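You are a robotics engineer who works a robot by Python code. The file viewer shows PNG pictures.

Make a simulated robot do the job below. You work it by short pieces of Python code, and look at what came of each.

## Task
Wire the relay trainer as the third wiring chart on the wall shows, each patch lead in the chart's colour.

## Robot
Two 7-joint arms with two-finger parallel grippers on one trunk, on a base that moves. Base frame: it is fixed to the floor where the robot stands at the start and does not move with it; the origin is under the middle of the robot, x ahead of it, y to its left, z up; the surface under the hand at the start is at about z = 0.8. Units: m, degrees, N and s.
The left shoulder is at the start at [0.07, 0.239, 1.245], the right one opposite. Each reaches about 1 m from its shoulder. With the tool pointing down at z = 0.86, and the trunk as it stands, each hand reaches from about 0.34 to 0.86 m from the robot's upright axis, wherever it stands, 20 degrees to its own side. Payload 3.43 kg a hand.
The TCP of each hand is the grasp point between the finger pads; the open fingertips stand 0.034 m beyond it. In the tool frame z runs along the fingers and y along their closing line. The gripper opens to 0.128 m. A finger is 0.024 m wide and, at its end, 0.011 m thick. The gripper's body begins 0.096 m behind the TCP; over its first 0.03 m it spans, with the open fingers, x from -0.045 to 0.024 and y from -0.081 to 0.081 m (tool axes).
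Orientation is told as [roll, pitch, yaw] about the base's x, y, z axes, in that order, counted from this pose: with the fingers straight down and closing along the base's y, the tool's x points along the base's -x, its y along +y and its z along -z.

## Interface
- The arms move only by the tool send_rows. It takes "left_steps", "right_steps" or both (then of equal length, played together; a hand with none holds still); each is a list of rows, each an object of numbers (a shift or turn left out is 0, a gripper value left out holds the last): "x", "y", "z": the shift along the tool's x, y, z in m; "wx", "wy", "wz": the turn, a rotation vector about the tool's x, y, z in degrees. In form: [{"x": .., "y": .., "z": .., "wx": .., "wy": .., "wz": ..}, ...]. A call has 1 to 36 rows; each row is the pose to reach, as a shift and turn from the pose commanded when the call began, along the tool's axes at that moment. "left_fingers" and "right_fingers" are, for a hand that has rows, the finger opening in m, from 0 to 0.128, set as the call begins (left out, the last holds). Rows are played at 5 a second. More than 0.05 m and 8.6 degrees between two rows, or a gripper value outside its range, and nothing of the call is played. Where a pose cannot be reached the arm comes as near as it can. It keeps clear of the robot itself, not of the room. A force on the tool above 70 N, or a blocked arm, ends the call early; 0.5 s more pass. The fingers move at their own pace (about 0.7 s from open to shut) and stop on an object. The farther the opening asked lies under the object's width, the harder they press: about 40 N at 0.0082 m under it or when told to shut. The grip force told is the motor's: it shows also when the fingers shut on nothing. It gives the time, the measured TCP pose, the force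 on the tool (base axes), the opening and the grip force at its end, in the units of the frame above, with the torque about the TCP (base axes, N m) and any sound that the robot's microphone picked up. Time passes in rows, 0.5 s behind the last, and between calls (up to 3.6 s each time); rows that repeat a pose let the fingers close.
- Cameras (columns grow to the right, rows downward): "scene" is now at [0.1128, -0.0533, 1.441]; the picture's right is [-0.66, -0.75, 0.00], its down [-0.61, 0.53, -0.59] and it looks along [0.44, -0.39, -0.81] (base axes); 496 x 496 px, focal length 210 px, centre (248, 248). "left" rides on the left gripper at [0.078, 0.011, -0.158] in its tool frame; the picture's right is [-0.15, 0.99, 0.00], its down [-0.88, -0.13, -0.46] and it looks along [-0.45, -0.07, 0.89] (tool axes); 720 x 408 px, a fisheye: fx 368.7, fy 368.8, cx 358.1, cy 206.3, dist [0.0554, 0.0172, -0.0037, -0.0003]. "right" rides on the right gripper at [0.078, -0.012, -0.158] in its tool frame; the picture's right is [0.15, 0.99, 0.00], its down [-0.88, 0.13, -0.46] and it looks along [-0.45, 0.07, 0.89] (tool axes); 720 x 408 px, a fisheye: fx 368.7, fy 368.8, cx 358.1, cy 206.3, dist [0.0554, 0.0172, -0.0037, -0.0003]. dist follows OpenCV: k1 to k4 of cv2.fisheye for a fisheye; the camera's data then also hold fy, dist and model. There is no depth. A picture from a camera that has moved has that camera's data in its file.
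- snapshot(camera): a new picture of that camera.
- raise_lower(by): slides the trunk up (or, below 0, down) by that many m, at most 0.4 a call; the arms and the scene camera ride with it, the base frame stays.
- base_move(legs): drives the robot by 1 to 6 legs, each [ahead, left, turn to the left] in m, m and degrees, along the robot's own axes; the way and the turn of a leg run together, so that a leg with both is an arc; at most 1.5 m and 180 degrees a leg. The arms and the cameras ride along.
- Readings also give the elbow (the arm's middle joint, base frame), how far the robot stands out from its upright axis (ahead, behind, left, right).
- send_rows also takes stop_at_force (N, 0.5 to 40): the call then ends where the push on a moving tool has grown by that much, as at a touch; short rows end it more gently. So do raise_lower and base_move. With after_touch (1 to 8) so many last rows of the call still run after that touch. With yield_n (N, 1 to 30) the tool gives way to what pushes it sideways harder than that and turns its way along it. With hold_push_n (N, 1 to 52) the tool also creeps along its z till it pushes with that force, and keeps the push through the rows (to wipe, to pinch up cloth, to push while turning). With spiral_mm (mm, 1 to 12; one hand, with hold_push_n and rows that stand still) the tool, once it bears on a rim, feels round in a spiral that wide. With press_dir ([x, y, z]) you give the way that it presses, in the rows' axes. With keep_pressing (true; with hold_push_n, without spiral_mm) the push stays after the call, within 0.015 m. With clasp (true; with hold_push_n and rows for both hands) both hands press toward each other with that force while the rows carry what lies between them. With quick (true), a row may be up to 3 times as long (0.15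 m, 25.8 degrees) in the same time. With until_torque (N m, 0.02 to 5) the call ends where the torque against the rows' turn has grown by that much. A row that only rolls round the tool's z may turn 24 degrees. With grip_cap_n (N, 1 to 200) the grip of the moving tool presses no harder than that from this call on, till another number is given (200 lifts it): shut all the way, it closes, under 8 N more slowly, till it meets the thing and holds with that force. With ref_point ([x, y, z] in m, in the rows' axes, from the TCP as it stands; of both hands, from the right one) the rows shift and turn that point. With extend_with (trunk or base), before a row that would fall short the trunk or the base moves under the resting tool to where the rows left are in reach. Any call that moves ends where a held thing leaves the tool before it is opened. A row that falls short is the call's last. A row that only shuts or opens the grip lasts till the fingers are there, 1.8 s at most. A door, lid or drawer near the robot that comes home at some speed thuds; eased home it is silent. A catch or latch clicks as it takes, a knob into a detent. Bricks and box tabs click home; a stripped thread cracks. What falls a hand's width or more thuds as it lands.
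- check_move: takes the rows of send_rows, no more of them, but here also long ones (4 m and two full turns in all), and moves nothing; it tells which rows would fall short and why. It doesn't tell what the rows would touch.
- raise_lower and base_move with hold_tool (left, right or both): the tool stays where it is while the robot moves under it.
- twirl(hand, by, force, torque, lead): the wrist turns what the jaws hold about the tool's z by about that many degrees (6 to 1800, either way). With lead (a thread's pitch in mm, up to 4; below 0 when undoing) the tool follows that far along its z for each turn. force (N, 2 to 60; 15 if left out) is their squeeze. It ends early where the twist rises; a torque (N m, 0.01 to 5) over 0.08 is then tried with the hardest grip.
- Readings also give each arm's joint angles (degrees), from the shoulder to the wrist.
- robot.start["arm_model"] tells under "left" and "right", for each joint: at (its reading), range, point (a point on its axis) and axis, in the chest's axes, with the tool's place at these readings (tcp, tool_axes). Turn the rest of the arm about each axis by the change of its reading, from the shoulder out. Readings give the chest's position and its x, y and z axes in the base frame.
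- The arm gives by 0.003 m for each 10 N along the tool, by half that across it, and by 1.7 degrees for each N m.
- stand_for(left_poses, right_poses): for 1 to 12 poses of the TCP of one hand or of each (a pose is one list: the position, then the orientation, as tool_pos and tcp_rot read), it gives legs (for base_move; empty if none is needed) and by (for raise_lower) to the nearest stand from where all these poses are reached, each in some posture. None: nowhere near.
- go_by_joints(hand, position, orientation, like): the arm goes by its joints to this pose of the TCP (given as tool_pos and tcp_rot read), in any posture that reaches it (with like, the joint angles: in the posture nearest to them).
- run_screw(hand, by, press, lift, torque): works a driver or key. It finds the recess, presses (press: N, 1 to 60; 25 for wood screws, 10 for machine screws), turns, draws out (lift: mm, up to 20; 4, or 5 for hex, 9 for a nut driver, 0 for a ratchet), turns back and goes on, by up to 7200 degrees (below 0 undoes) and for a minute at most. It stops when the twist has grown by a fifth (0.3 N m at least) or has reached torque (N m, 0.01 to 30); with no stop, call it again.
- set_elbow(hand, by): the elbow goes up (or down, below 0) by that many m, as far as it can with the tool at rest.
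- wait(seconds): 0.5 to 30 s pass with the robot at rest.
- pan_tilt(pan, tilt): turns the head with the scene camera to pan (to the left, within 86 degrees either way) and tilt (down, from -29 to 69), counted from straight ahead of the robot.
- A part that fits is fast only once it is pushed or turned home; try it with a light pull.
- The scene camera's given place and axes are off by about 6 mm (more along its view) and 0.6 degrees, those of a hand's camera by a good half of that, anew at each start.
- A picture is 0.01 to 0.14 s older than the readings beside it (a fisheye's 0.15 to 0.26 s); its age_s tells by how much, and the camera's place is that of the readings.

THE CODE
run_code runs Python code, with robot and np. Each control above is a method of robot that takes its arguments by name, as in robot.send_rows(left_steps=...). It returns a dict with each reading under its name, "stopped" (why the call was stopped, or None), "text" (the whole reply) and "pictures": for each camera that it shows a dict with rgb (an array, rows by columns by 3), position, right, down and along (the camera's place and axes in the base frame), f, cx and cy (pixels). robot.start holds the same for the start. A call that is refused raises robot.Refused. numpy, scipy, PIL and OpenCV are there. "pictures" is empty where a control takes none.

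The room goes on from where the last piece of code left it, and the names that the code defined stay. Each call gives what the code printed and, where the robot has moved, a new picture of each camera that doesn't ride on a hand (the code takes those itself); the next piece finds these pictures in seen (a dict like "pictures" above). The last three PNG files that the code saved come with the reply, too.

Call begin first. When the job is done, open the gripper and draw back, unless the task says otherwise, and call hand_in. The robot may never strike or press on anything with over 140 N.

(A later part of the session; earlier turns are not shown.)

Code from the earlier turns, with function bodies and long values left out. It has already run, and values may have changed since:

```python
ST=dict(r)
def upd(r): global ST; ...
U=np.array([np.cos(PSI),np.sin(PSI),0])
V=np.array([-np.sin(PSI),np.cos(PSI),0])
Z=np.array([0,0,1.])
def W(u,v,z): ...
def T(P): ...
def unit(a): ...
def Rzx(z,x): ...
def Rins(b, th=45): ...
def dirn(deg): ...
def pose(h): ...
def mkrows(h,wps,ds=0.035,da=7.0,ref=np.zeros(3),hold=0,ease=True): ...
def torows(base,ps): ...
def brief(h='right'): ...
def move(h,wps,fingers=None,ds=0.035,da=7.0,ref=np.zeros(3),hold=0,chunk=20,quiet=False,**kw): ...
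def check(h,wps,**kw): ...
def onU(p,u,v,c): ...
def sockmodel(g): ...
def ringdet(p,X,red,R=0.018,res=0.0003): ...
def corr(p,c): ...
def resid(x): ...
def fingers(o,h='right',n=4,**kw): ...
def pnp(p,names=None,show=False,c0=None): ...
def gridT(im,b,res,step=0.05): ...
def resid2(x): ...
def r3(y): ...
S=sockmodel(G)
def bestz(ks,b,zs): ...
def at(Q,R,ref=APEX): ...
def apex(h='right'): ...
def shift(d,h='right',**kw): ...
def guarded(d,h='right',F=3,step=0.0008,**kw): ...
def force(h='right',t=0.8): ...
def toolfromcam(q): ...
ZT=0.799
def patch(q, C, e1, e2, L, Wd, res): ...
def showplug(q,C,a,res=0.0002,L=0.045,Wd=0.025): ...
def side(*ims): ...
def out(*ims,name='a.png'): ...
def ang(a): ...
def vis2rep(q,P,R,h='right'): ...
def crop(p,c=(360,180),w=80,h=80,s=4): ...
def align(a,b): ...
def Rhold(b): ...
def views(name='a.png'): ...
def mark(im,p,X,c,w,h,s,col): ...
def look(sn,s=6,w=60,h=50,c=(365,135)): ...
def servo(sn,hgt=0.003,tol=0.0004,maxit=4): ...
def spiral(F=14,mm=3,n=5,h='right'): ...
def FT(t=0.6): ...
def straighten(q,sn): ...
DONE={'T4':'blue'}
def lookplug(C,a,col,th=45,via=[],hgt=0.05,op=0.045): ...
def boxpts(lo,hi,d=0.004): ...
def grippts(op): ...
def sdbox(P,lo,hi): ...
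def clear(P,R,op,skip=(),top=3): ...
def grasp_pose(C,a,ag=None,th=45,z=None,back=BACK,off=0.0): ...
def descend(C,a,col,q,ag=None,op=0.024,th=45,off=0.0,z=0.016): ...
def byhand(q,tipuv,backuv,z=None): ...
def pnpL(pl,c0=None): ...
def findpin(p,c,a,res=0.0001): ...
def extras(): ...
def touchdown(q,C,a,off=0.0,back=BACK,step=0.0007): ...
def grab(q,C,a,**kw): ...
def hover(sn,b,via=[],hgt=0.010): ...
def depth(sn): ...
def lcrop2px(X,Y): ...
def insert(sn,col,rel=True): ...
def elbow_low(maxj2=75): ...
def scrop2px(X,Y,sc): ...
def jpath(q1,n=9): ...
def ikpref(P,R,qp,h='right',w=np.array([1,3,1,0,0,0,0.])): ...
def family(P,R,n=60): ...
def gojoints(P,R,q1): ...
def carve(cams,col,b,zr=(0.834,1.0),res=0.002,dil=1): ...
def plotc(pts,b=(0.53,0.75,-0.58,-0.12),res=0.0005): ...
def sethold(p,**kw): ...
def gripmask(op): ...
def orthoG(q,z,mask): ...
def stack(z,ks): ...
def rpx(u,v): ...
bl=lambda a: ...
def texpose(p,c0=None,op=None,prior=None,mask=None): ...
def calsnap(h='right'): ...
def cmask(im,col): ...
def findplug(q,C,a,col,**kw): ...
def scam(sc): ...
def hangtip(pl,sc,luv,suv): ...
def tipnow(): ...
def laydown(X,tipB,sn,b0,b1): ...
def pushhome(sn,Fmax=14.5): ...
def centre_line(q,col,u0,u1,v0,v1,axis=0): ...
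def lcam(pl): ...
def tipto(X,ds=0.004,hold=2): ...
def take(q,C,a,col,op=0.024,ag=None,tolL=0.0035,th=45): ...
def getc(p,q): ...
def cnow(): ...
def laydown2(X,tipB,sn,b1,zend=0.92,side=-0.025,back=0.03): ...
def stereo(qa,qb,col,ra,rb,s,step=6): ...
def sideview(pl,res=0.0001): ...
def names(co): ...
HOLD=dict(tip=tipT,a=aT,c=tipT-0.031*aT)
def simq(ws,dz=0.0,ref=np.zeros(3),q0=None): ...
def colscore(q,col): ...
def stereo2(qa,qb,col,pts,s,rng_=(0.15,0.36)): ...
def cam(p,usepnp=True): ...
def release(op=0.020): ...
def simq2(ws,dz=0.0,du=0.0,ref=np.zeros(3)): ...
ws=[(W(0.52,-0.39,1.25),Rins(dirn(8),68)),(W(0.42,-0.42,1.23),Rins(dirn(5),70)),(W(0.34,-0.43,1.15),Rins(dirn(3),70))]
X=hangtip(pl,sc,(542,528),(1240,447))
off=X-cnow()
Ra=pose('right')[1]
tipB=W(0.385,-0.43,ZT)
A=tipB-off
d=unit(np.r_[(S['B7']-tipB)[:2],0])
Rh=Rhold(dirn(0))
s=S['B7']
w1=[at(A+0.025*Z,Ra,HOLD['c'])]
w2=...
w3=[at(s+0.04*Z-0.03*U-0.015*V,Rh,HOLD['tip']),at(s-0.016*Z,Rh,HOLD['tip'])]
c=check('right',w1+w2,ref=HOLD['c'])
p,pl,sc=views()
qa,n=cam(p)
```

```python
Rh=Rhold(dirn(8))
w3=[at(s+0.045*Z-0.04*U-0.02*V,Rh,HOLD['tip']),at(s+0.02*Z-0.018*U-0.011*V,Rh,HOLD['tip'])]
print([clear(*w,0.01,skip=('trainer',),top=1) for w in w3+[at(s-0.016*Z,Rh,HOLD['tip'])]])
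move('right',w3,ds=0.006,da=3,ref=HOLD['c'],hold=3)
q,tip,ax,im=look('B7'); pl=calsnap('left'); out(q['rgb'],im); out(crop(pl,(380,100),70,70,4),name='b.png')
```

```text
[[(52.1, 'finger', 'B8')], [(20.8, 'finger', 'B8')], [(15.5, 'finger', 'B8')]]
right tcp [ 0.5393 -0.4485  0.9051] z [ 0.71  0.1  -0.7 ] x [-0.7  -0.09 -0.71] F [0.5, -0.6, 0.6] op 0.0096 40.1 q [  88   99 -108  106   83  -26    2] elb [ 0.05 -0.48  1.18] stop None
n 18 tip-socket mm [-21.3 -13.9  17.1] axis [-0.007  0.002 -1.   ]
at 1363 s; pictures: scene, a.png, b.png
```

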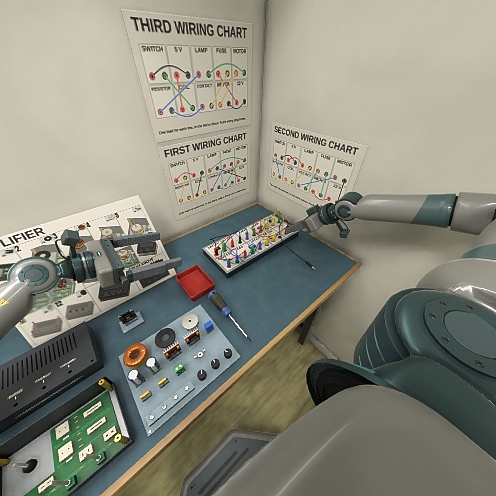

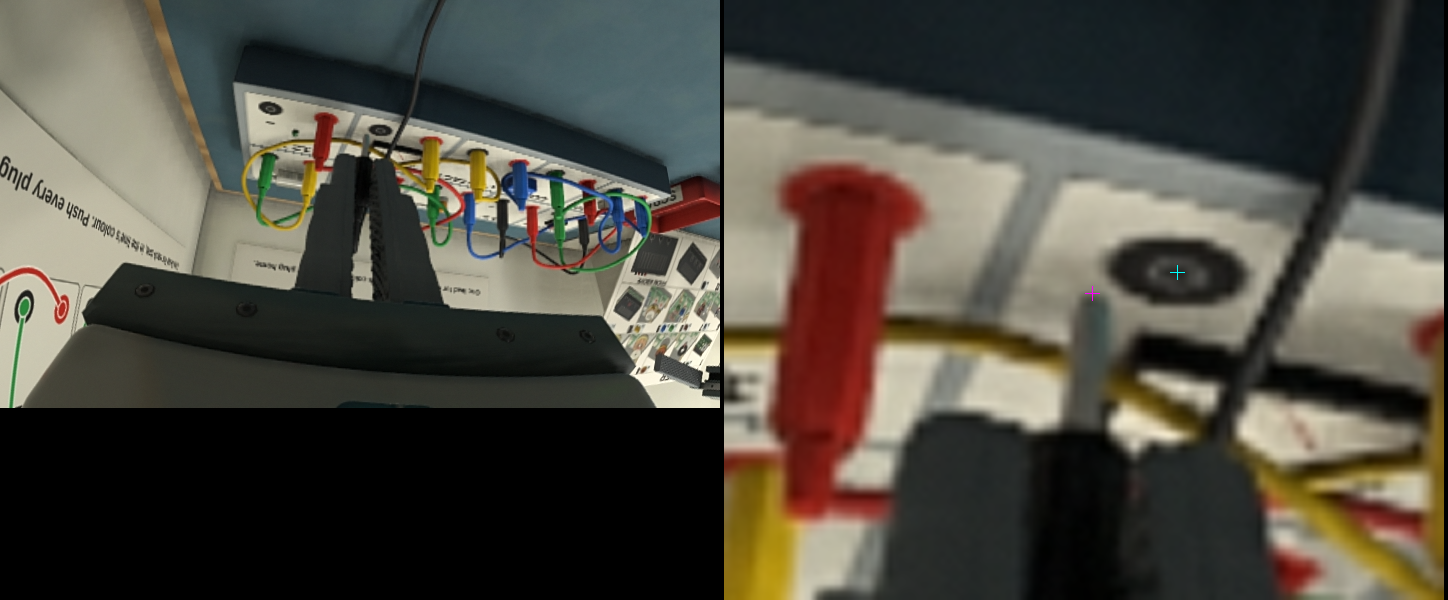

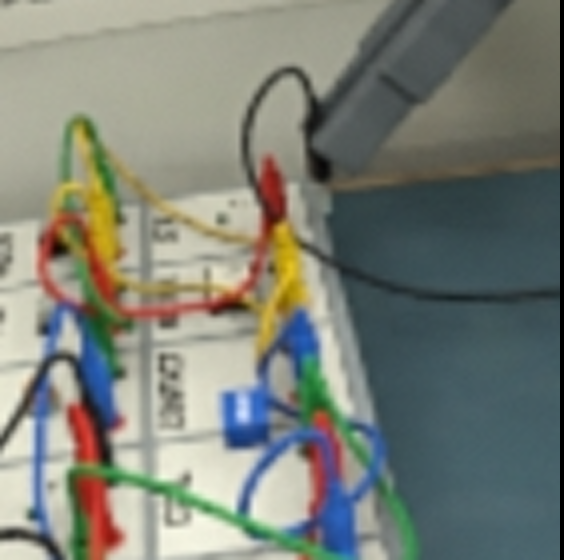

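```python
tipto(s+0.008*Z-0.004*U-0.006*V,ds=0.004); tipto(s+0.004*Z,ds=0.003)
q,tip,ax,im=servo('B7',0.003,tol=0.0005); pl=calsnap('left'); out(q['rgb'],im); out(crop(pl,(380,100),70,70,4),name='b.png')
```

```text
n -1 tip-socket mm [-0.  -1.2  3.2] axis [-0.006  0.001 -1.   ]
n 18 tip-socket mm [1.1 1.1 3.9] axis [-0.008  0.001 -1.   ]
n 16 tip-socket mm [0.  0.4 3.4] axis [-0.007  0.002 -1.   ]
at 1368 s; pictures: scene, a.png, b.png
```

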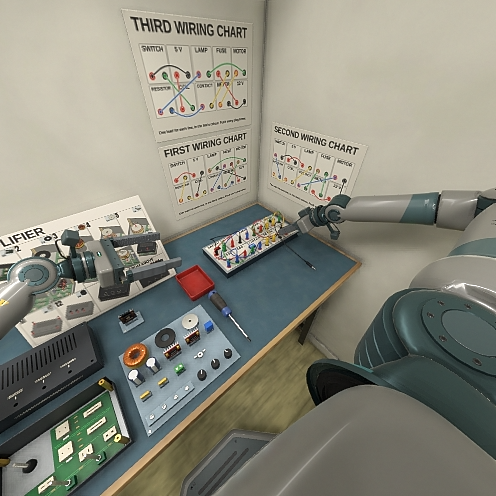

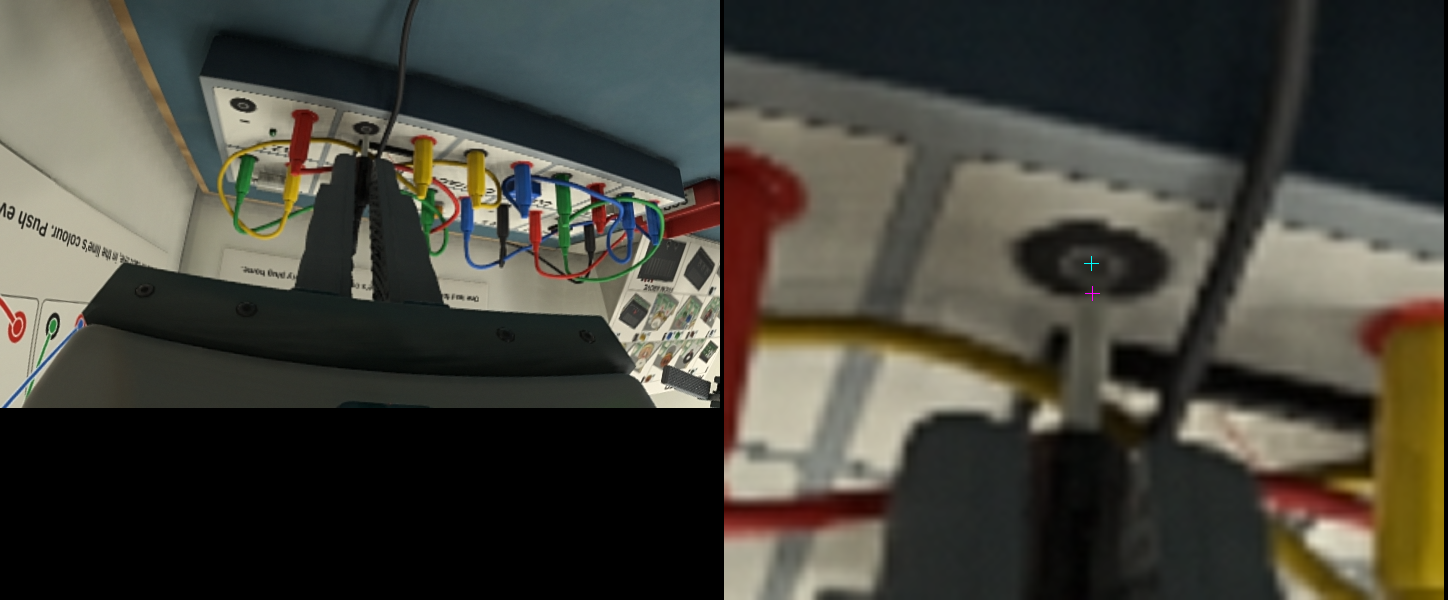

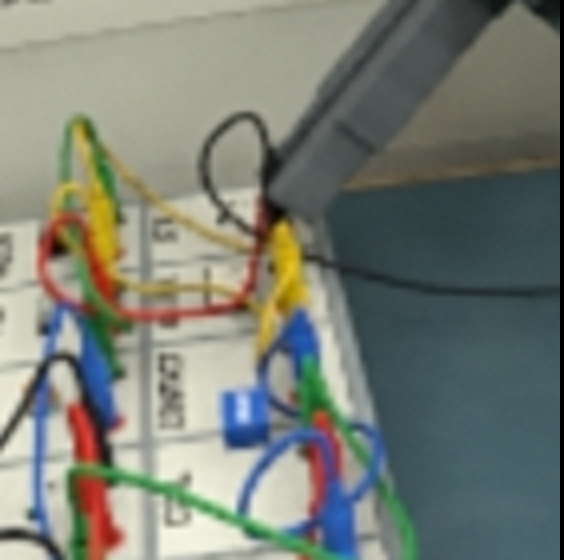

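```python
r=guarded(-0.0145*Z,F=7,step=0.0007); print(FT(0.5))
q,tip,ax,im=look('B7'); pl=calsnap('left'); out(im,crop(pl,(380,100),50,50,6))
```

```text
guarded: [] moved [-0.0006  0.0004 -0.0124] F [-0.7, -2.9, 2.2]
[-0.  -1.9  3. ]
n 18 tip-socket mm [ -0.   -0.3 -10.2] axis [ 0.001 -0.001 -1.   ]
at 1373 s; pictures: scene, a.png
```

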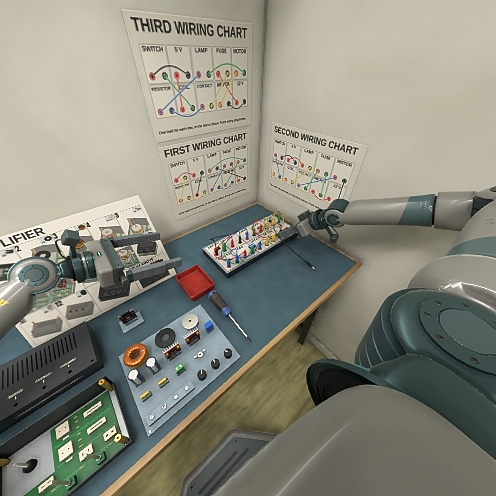

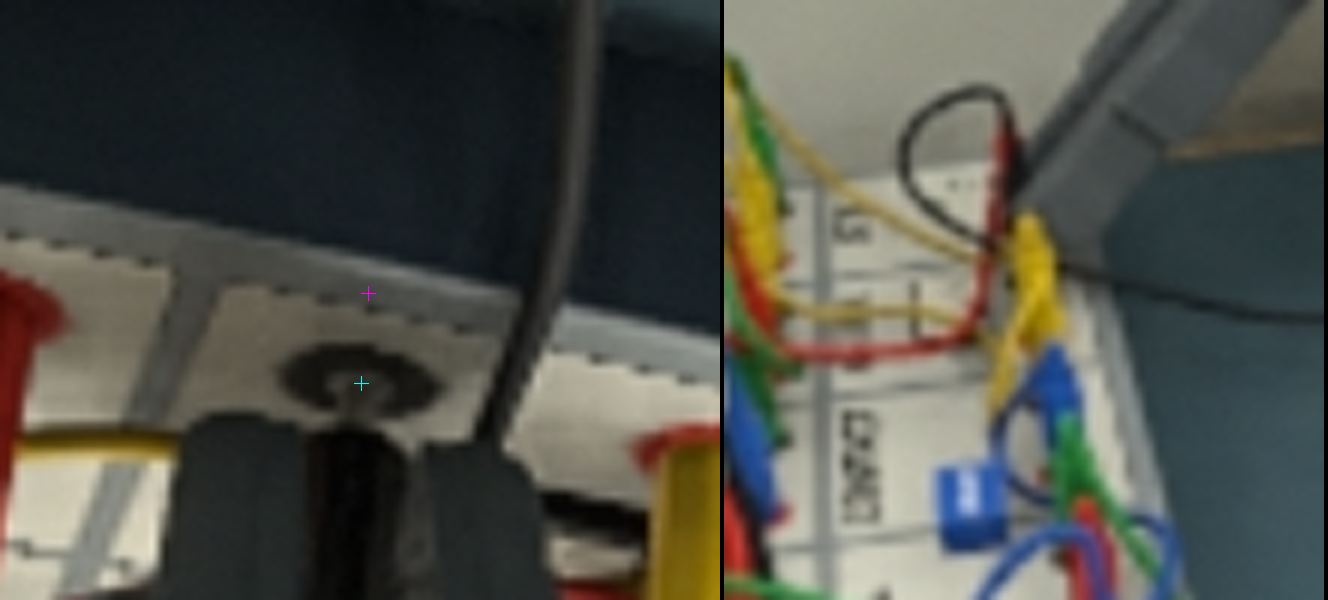

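```python
shift(-0.001*Z,hold=3,quiet=True,ds=0.001); print(FT(0.6)); shift(0.001*Z,hold=3,quiet=True,ds=0.001); dd,n,q=depth('B7'); print(dd,n,FT(0.5)); z0=dd[2]*1e-3
fingers(0.016,n=4); dd,n,q=depth('B7'); print(dd,n)
shift((z0+0.0037-dd[2]*1e-3)*Z-np.array(W(dd[0],dd[1],0)-W(0,0,0))*1e-3,hold=3,quiet=True,ds=0.002)
fingers(0.0,n=6); print(FT(0.6),ST['right_opening'])
dd,n,q=depth('B7'); print(dd,n); Pv,Rv=toolfromcam(q)
tipT=Rv.T@(S['B7']+z0*Z-Pv); aT=Rv.T@(-Z); HOLD=dict(tip=tipT,a=aT,c=tipT-0.031*aT); print(HOLD)
im1=look('B7')[3]
dz,snapped,q=pushhome('B7'); im2=crop(q,(365,135),60,50,6); out(im1,im2)
```

```text
[-0.5 -1.7  4.5]
[  0.0882  -0.2147 -10.6463] 17 [-0.7 -1.9  3.2]
[  0.3552   0.3298 -11.9979] 16
[ 1.1  0.  -0.1] 0.0094
[-0.161   0.2088 -6.6286] 18
{'tip': array([ 0.0198, -0.0001,  0.0616]), 'a': array([ 0.7095, -0.0016,  0.7047]), 'c': array([-0.0022, -0.0001,  0.0398])}
n 18 tip-socket mm [ -0.    0.  -10.6] axis [ 0. -0. -1.]
  push: -10.7/5N -11.9/8N -12.7/11N -12.9/12N -15.6/9N* -16.8/9N -17.1/11N -17.1/15N snap True lat [ 0.5 -0.2] [-2.  -1.6 15.1] n 20
  unloaded [ 0.3 -0.2  3.8] [  0.6  -0.1 -17.2]
at 1391 s; pictures: scene, a.png
```

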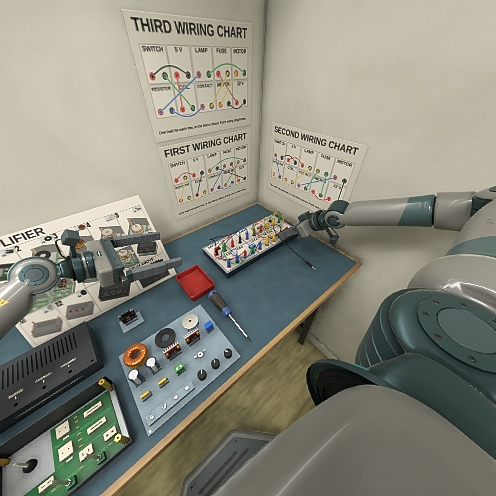

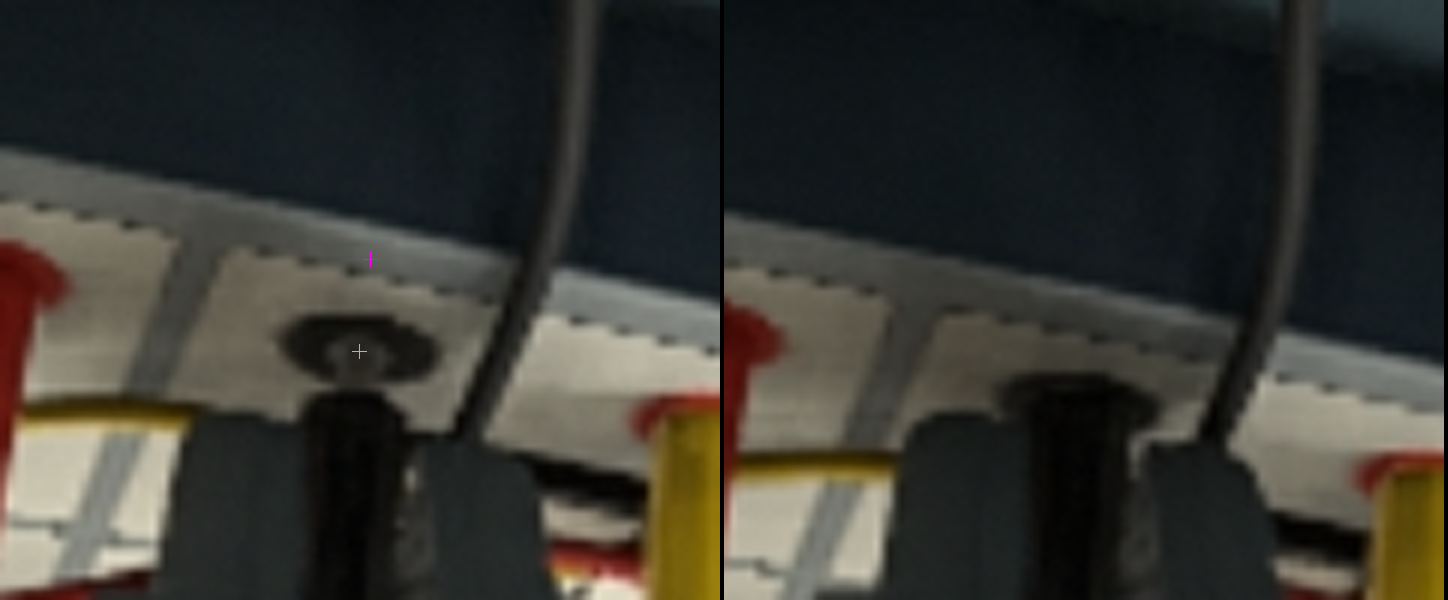

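```python
DONE['B7']='black'; release(0.018)
move('right',[(W(0.50,-0.43,0.98),Rins(dirn(4),65))],ds=0.02)
r=upd(robot.raise_lower(by=0.13,hold_tool='both')); print(extras(),ST['chest position'])
t=(W(0.47,-0.43,0.96),Rzx(-Z,dirn(180))); c=check('right',t); print(c)
if c=='every row is in reach': move('right',t,ds=0.02,hold=3,fingers=0.05)
p,pl,sc=views()
```

```text
right tcp [ 0.4992 -0.4309  0.9807] z [ 0.42  0.03 -0.91] x [-0.9  -0.06 -0.42] F [-0.5, -0.4, -0.5] op 0.0175 0.0 q [ 88  98 -88 112  86 -66  11] elb [ 0.06 -0.49  1.19] stop None
[] [0.0428, 0.179, 1.3184]
every row is in reach
right tcp [ 0.469  -0.4295  0.9592] z [ 0.  0. -1.] x [-1.  0. -0.] F [0.0, 0.9, 0.1] op 0.0498 0.0 q [ 81  86 -99 100  86 -72  15] elb [ 0.15 -0.48  1.3 ] stop None
at 1401 s; pictures: scene, a.png
```

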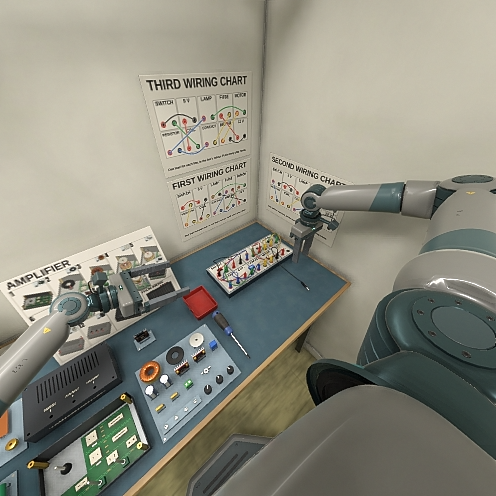

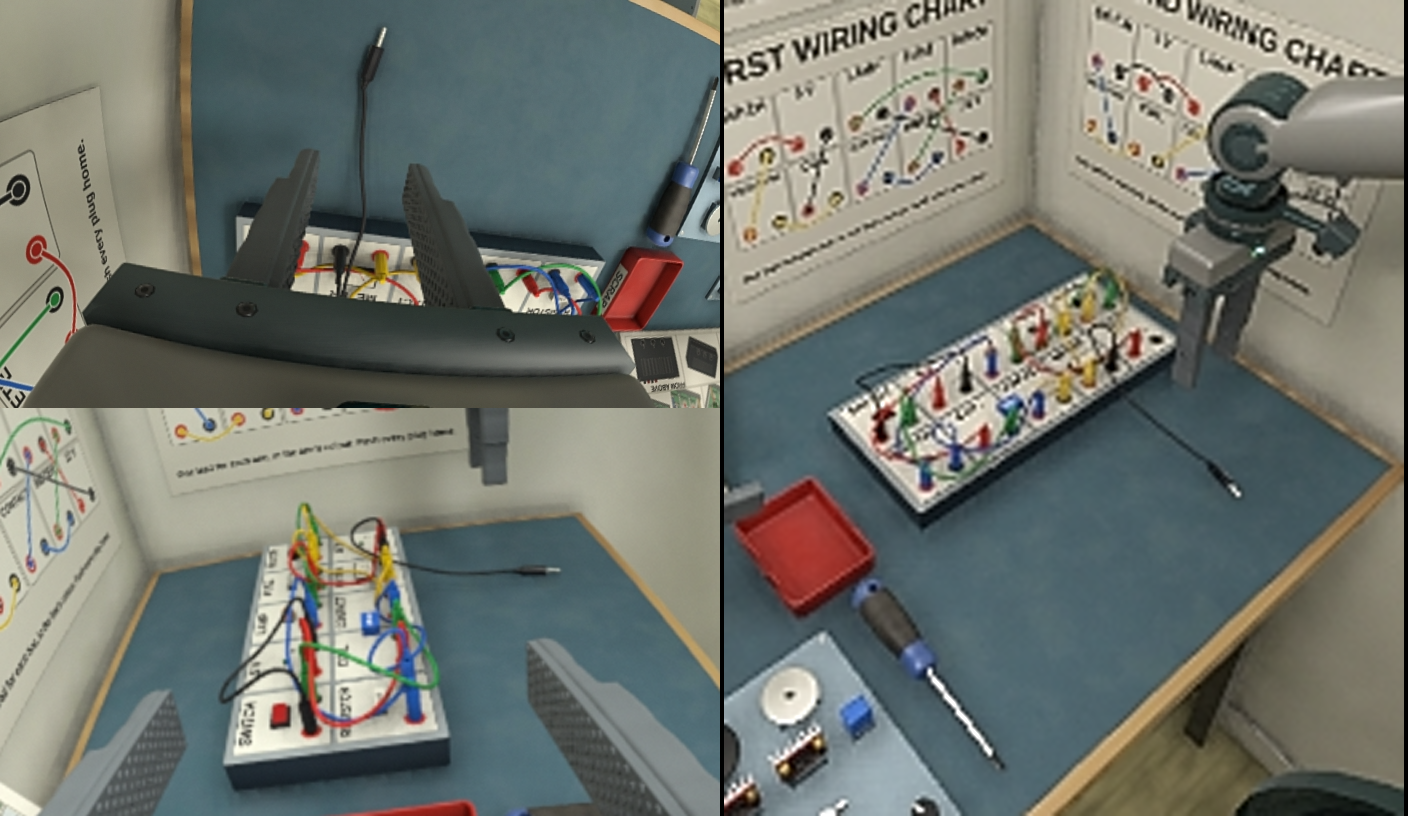

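```python
q,n=cam(p); Ck,ak=byhand(q,(385,26),(365,88)); Ck,ak,ik_=findplug(q,Ck,ak,'black'); print(n,T(Ck),ang(ak),ik_)
res=lookplug(Ck,ak,'black',th=43)
q,Ck,ak,info=res; cl=clear(*grasp_pose(Ck,ak,th=43),0.024); print(cl); im0=showplug(q,Ck,ak)
if cl[0][0]>10 and info is not None:
    good,ims,last=take(q,Ck,ak,'black',th=43); print(good); out(im0,*ims); brief()
else: out(q['rgb'],im0)
```

```text
len 0.0544
0 [ 0.4192 -0.4287  0.8035] 168.79801074802165 (np.float64(0.030523140560950755), np.float64(0.011900236590716253))
right tcp [ 0.4543 -0.4357  0.8851] z [-0.67  0.13 -0.73] x [-0.72  0.14  0.68] F [0.0, 0.2, -0.5] op 0.0446 0.0 q [  70   58 -103   53  104 -102    4] elb [ 0.32 -0.4   1.23] stop None
look 0 [ 0.4191 -0.4284  0.8035] 168.2 [0.0304 0.0115] out 0.706
[(24.2, 'body', 'B6'), (28.4, 'body', 'B5'), (29.8, 'body', 'B7')]
relook 0 [ 0.4167 -0.4269  0.8035] 170.0 [0.0293 0.011 ] apex-want mm [ 1.2 -2.3  9.2]
  guarded: ["stopped in row 20 (right hand): the force on the tool changed by as much as was asked; the commanded pose now lies on the row's line, as far along as the tool got"] moved [-0.0007  0.0006 -0.0113] F [0.8, -1.0, 2.2]
  touch: n 0 apex vis [ 0.4222 -0.428   0.8008] rep [ 0.4224 -0.4273  0.8008]
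  hold: pin 16.8..32.8 y 1.3 c [-0.0038  0.      0.0376] a [ 0.7349 -0.      0.6782] op 0.0098
True
right tcp [ 0.4364 -0.4306  0.8526] z [-0.66  0.14 -0.73] x [-0.72  0.15  0.68] F [0.5, -0.4, 0.2] op 0.0098 40.1 q [  66   59 -102   55  103  -98    6] elb [ 0.31 -0.4   1.22] stop None
at 1413 s; pictures: scene, a.png
```

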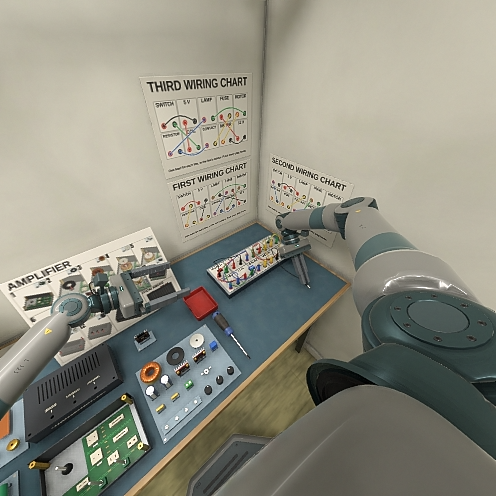

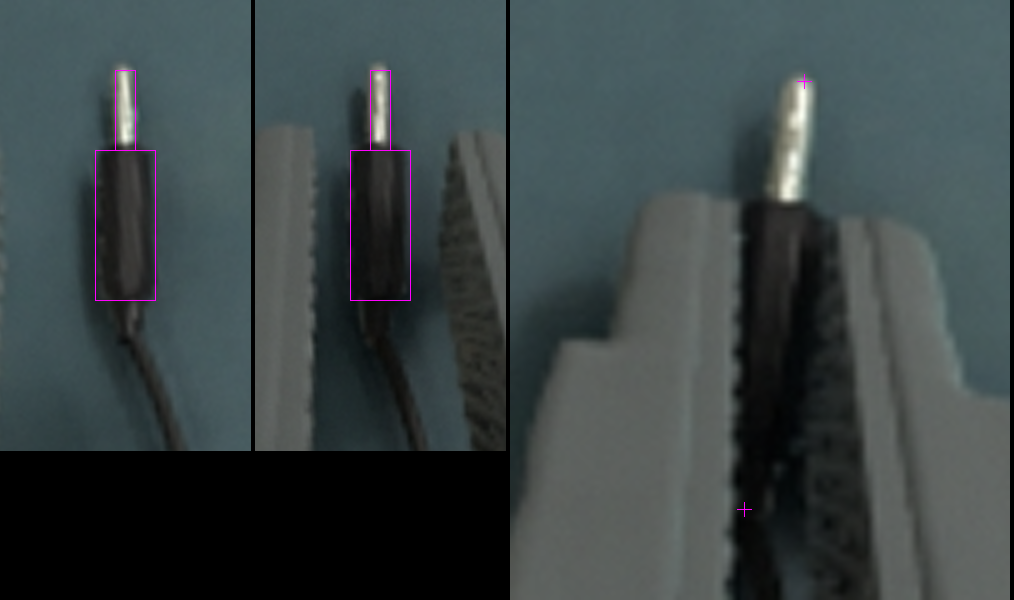

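```python
ws=[at(W(0.445,-0.44,0.865),pose('right')[1],HOLD['c']),at(W(0.475,-0.47,0.905),Rzx(-Z,dirn(175)),HOLD['c']),at(W(0.495,-0.495,0.925),Rins(dirn(-5),72),HOLD['c'])]
c=check('right',ws,ref=HOLD['c']); print(c,min([clear(*w,0.01,top=1)[0] for w in mkrows('right',ws,0.02,6,HOLD['c'])]))
move('right',ws,ds=0.012,da=5,ref=HOLD['c'],hold=2)
r=upd(robot.raise_lower(by=-0.14,hold_tool='both')); print(extras(),ST['chest position'],ST['stands out'])
s=S['B9']; Rh=Rhold(dirn(-7)); ws=[at(s+0.06*Z-0.045*U-0.005*V,Rh,HOLD['tip'])]; e_=[at(s-0.016*Z,Rh,HOLD['tip'])]
c=check('right',ws+e_+[at(s+0.07*Z-0.05*U,Rh,HOLD['tip'])],ref=HOLD['c']); print(c,clear(*e_[0],0.02,skip=('trainer',)),clear(*ws[0],0.02)); simq(ws+e_,ref=HOLD['c'])
if c=='every row is in reach': move('right',ws,ds=0.008,da=4,ref=HOLD['c'],hold=2)
p,pl,sc=views()
```

```text
every row is in reach (37.5, 'body', 'sidewall')
right tcp [ 0.4816 -0.4946  0.959 ] z [ 0.31 -0.02 -0.95] x [-0.95  0.09 -0.31] F [0.4, 1.2, -0.4] op 0.0098 39.9 q [ 70  93 -92  98  84 -50  13] elb [ 0.09 -0.48  1.32] stop None
[] [0.0428, 0.1781, 1.1827] [0.686, 0.299, 0.45, 0.746]
every row is in reach [(10.8, 'finger', 'B8'), (33.5, 'body', 'sidewall'), (48.5, 'finger', 'B7')] [(28.5, 'body', 'sidewall'), (69.2, 'finger', 'B8'), (78.2, 'finger', 'sidewall')]
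dz 0.0 end [  80.   95. -106.  100.   57.  -21.   37.] min|j6| 21.0 e 0.0 elb [ 0.08 -0.48  1.18]
right tcp [ 0.5115 -0.5072  0.9461] z [ 0.73 -0.09 -0.68] x [-0.67  0.08 -0.73] F [0.2, -0.7, 0.8] op 0.0098 40.0 q [ 81 105 -95 109  70 -30  23] elb [ 0.01 -0.48  1.19] stop None
at 1423 s; pictures: scene, a.png
```

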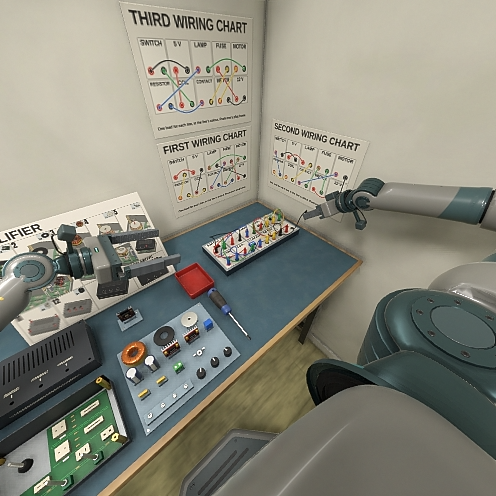

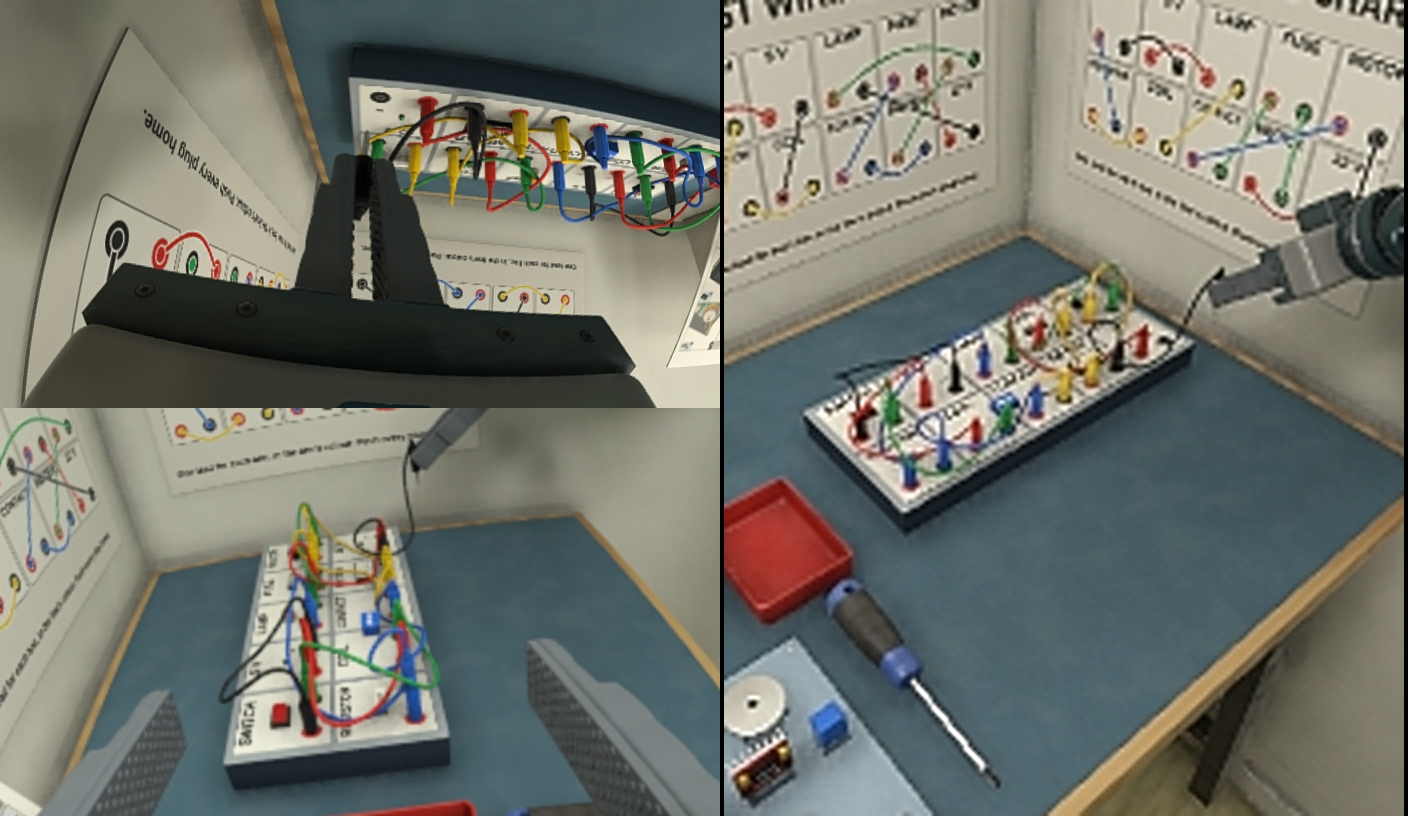

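```python
move('right',[at(s+0.03*Z-0.018*U-0.006*V,Rh,HOLD['tip']),at(s+0.011*Z+0.001*U-0.001*V,Rh,HOLD['tip'])],ds=0.005,ref=HOLD['c'],hold=3)
q,tip,ax,im=look('B9'); pl=calsnap('left'); out(q['rgb'],im); out(crop(pl,(380,90),50,50,6),name='b.png')
```

```text
right tcp [ 0.5564 -0.5055  0.8966] z [ 0.73 -0.09 -0.68] x [-0.67  0.08 -0.73] F [-0.2, 0.0, 0.6] op 0.0098 39.9 q [  78   97 -100  102   62  -24   32] elb [ 0.07 -0.48  1.18] stop None
n 14 tip-socket mm [-2.5 -2.3  8.6] axis [-0.007 -0.001 -1.   ]
at 1427 s; pictures: scene, a.png, b.png
```

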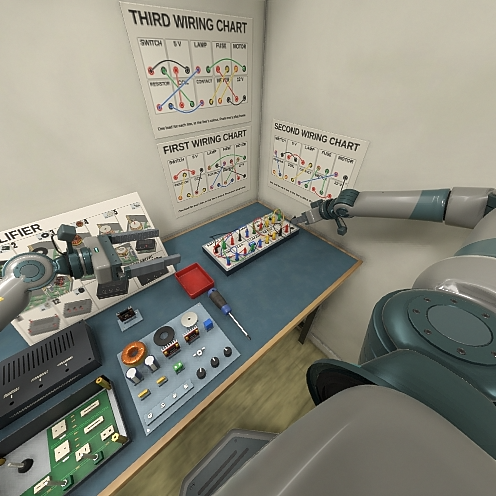

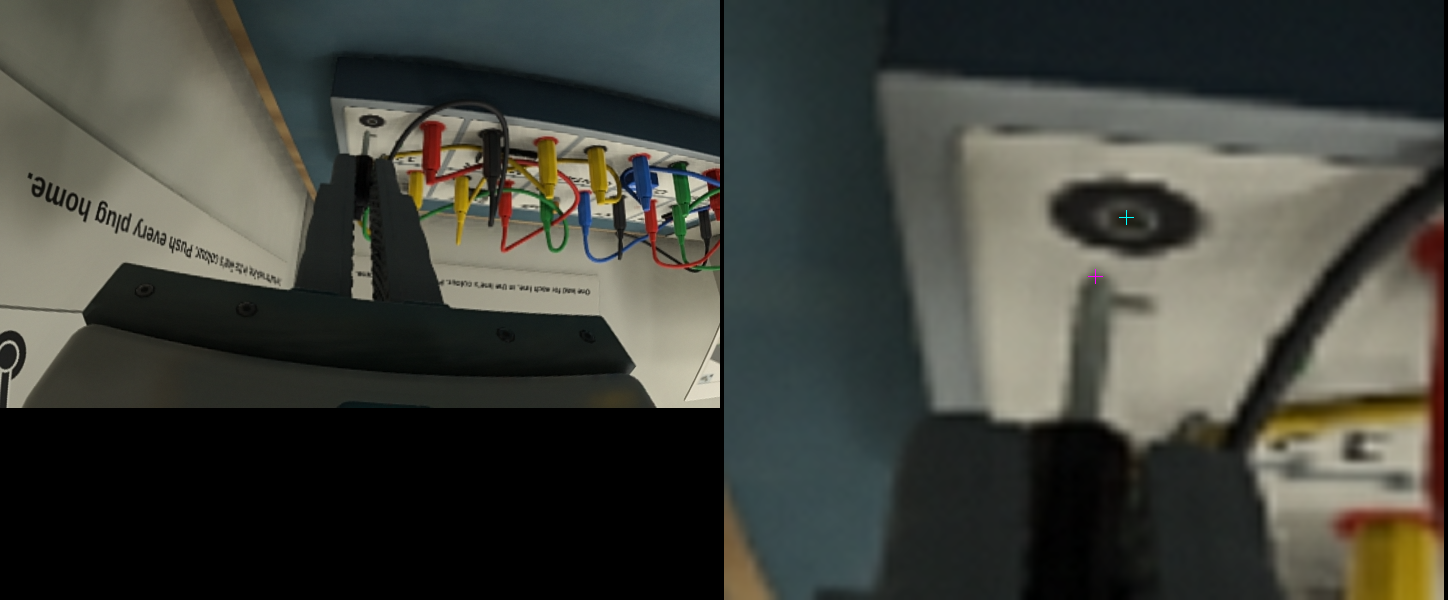

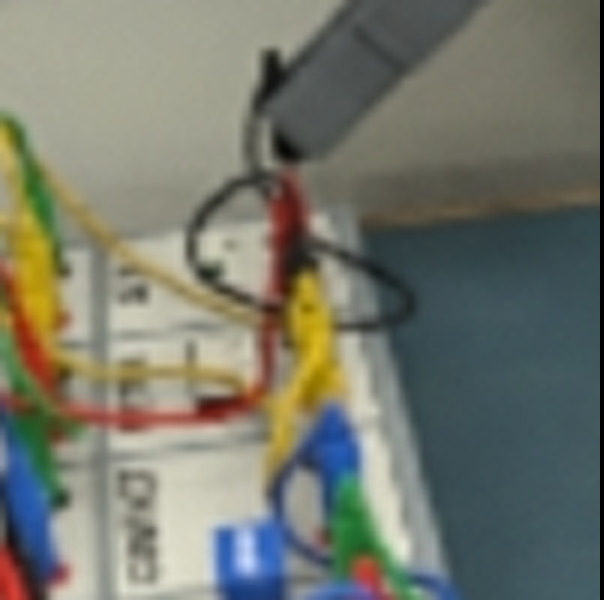

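```python
q,tip,ax,im0=servo('B9',0.003,tol=0.0005)
r=guarded(-0.0135*Z,F=7,step=0.0007); print(FT(0.5))
q,tip,ax,im=look('B9'); out(im0,im)
```

```text
n 14 tip-socket mm [-2.5 -2.3  8.6] axis [-0.007 -0.001 -1.   ]
n 14 tip-socket mm [-0.2 -0.3  3.8] axis [-0.008 -0.003 -1.   ]
  guarded: ["stopped in row 14 (right hand): the force on the tool changed by as much as was asked; the commanded pose now lies on the row's line, as far along as the tool got"] moved [ 0.0002  0.0006 -0.0053] F [0.0, 0.4, 3.0]
[0.4 0.3 1.1]
n 14 tip-socket mm [ 1.1 -0.1 -1.7] axis [-0.001 -0.001 -1.   ]
at 1431 s; pictures: scene, a.png
```

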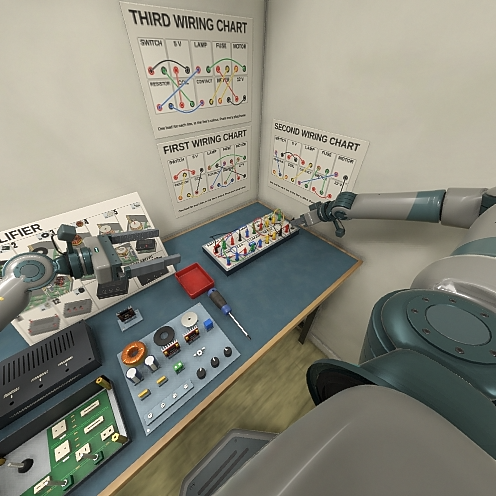

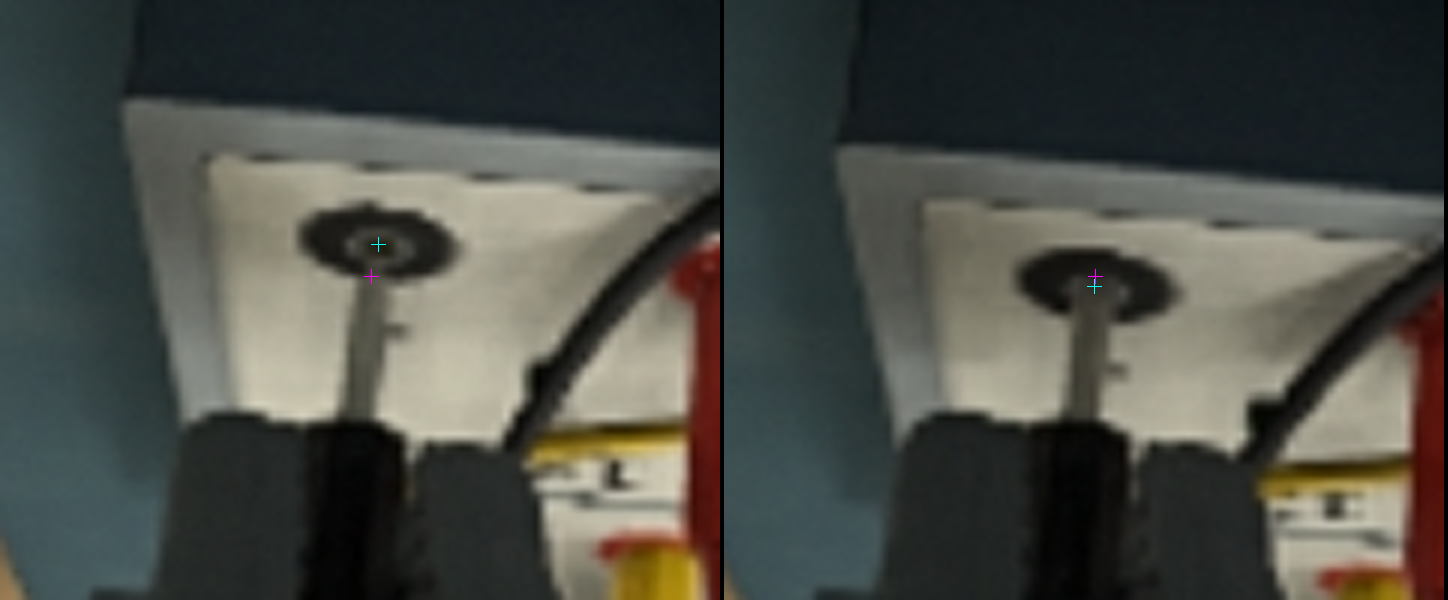

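```python
f0=FT(1.5); shift(-0.0015*Z,hold=3,quiet=True,ds=0.0008); f1=FT(1.5); dd,n,q=depth('B9'); print(f0,f1,dd,n)
q,tip,ax,im=look('B9',s=12,w=30,h=25,c=(365,135)); out(im)
```

```text
[1.1 0.3 1.1] [ 2.2 -0.5  2.4] [ 1.4121 -0.0943 -2.3911] 15
n 15 tip-socket mm [ 1.3 -0.1 -2.3] axis [-0.005 -0.001 -1.   ]
at 1435 s; pictures: scene, a.png
```

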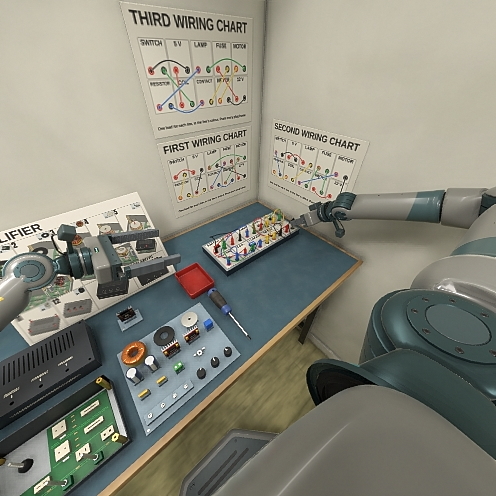

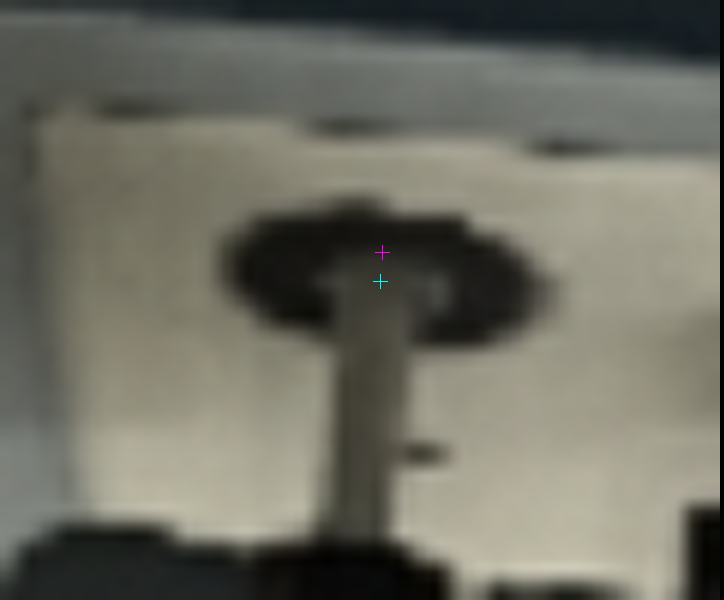

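```python
for i in range(9):
    f=FT(0.8); dd,n,q=depth('B9'); print(f,dd.round(1),n)
    if dd[2]<-9 or f[2]>8: break
    lat=np.clip(f[:2]*0.00025,-0.0008,0.0008)
    P,R=pose('right'); dv=W(lat[0],lat[1],0)-W(0,0,0)-0.0012*Z
    r=upd(robot.send_rows(right_steps=torows((P,R),[(P+dv*s_,R) for s_ in (0.5,1,1)])))
q,tip,ax,im=look('B9',s=12,w=30,h=25,c=(365,140)); out(im)
```

```text
[ 2.9 -0.3  1.9] [ 1.6 -0.2 -2.8] 15
[3.  0.5 1. ] [ 2.5 -0.2 -4.7] 15
[2.2 0.2 1.9] [ 2.4 -0.3 -5.4] 14
[0.9 0.8 2.7] [ 2.6 -0.3 -6.3] 17
[0.1 1.4 3.6] [ 2.4 -0.3 -6.6] 14
[ 1.  -0.8  4.9] [ 2.5 -0.2 -7.4] 15
[-0.6  0.3  3.4] [  3.4   0.2 -10.4] 12
n 12 tip-socket mm [  3.2   0.1 -10.3] axis [-0.011 -0.    -1.   ]
at 1445 s; pictures: scene, a.png
```

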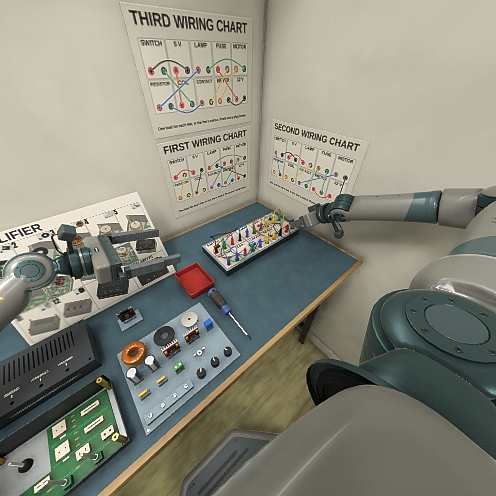

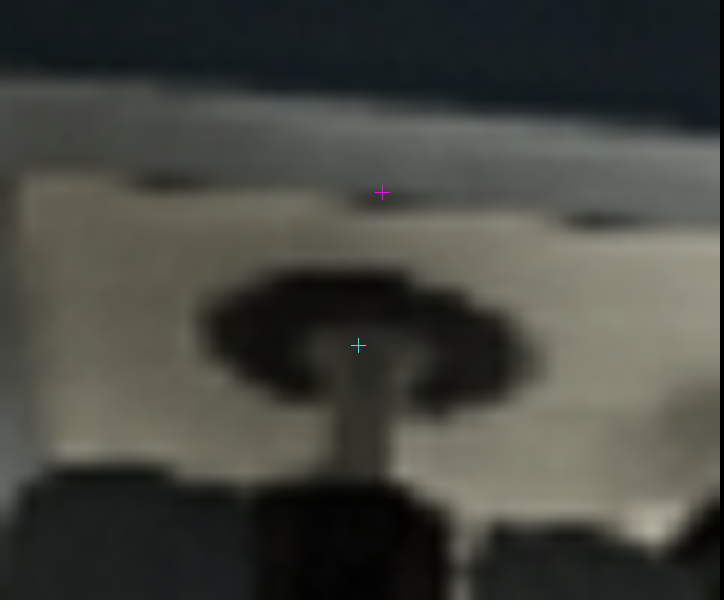

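```python
shift(-0.002*Z,hold=3,quiet=True,ds=0.001); print(FT(0.6)); shift(0.0008*Z,hold=3,quiet=True,ds=0.001); dd,n,q=depth('B9'); print(dd,n,FT(0.5)); z0=(dd[2]+0.5*dd[0])*1e-3
fingers(0.017,n=4); p=calsnap(); q,n=cam(p); Pv,Rv=toolfromcam(q)
cc=(365,160); im0=crop(p,cc,40,50,6)
for h_ in (0,z0+0.016,z0+0.046,z0+0.054): mark(im0,q,S['B9']+h_*Z,cc,40,50,6,(0,255,255))
aT=Rv.T@(-Z); cT=np.array([-0.0035,0,0.0385]); dv=S['B9']+(z0+0.031)*Z-(Pv+Rv@cT); print(z0,n,T(dv)*1e3)
shift(dv,hold=3,quiet=True,ds=0.002)
p=calsnap(); q,n=cam(p); Pv,Rv=toolfromcam(q); print(n,T(S['B9']+(z0+0.031)*Z-(Pv+Rv@cT))*1e3)
im1=crop(p,cc,40,50,6)
for h_ in (0,z0+0.016,z0+0.046,z0+0.054): mark(im1,q,S['B9']+h_*Z,cc,40,50,6,(0,255,255))
out(im0,im1)
```

```text
[-1.2 -0.1  5.1]
[  3.0786  -0.0264 -11.6632] 13 [-0.4  0.3  4.2]
-0.010123921677703915 13 [-3.8218  0.6879  2.9252]
13 [-0.4087 -0.6101  0.6404]
at 1452 s; pictures: scene, a.png
```

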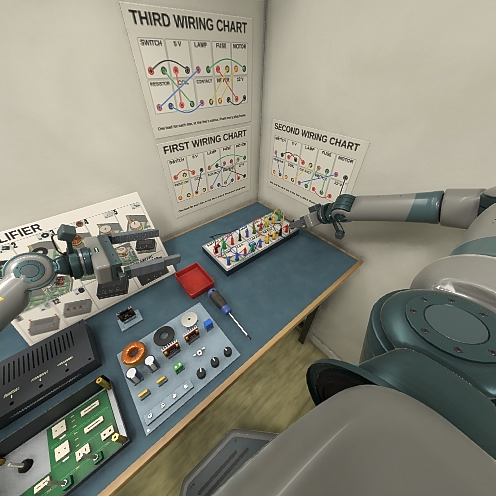

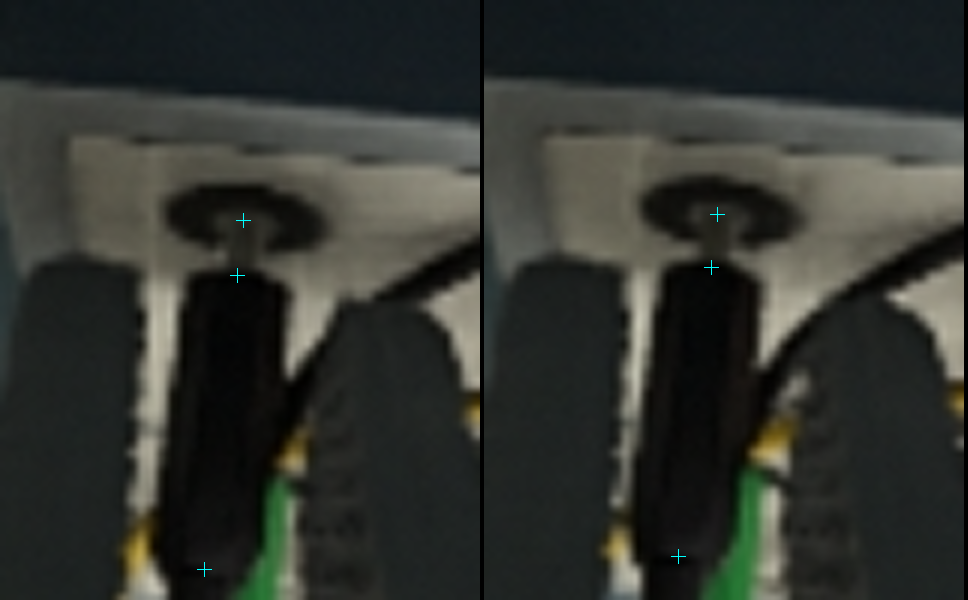

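```python
z0=-0.0097
fingers(0.0,n=6); print(FT(0.6),ST['right_opening'])
p=calsnap(); q,n=cam(p); Pv,Rv=toolfromcam(q)
tipT=Rv.T@(S['B9']+z0*Z-Pv); aT=Rv.T@(-Z); HOLD=dict(tip=tipT,a=aT,c=tipT-0.031*aT); print(n,HOLD)
im1=look('B9')[3]
if 0.009<ST['right_opening']<0.0105:
    dz,snapped,q=pushhome('B9'); im2=crop(q,(365,135),60,50,6); out(im1,im2)
```

```text
[0.9 0.1 0.3] 0.01
13 {'tip': array([ 0.0184, -0.001 ,  0.0587]), 'a': array([ 0.7261, -0.0022,  0.6876]), 'c': array([-0.0041, -0.0009,  0.0373])}
n 13 tip-socket mm [ 0.1  0.  -9.8] axis [ 0.001  0.    -1.   ]
  push: -9.9/4N -11.2/8N -12.0/10N -12.6/12N -14.5/10N* -16.0/11N -16.1/14N -16.6/17N snap True lat [ 0.5 -0.6] [-3.4 -1.2 16.9] n 13
  unloaded [-0.9 -1.1  3.6] [  0.2  -0.5 -16.6]
at 1465 s; pictures: scene, a.png
```

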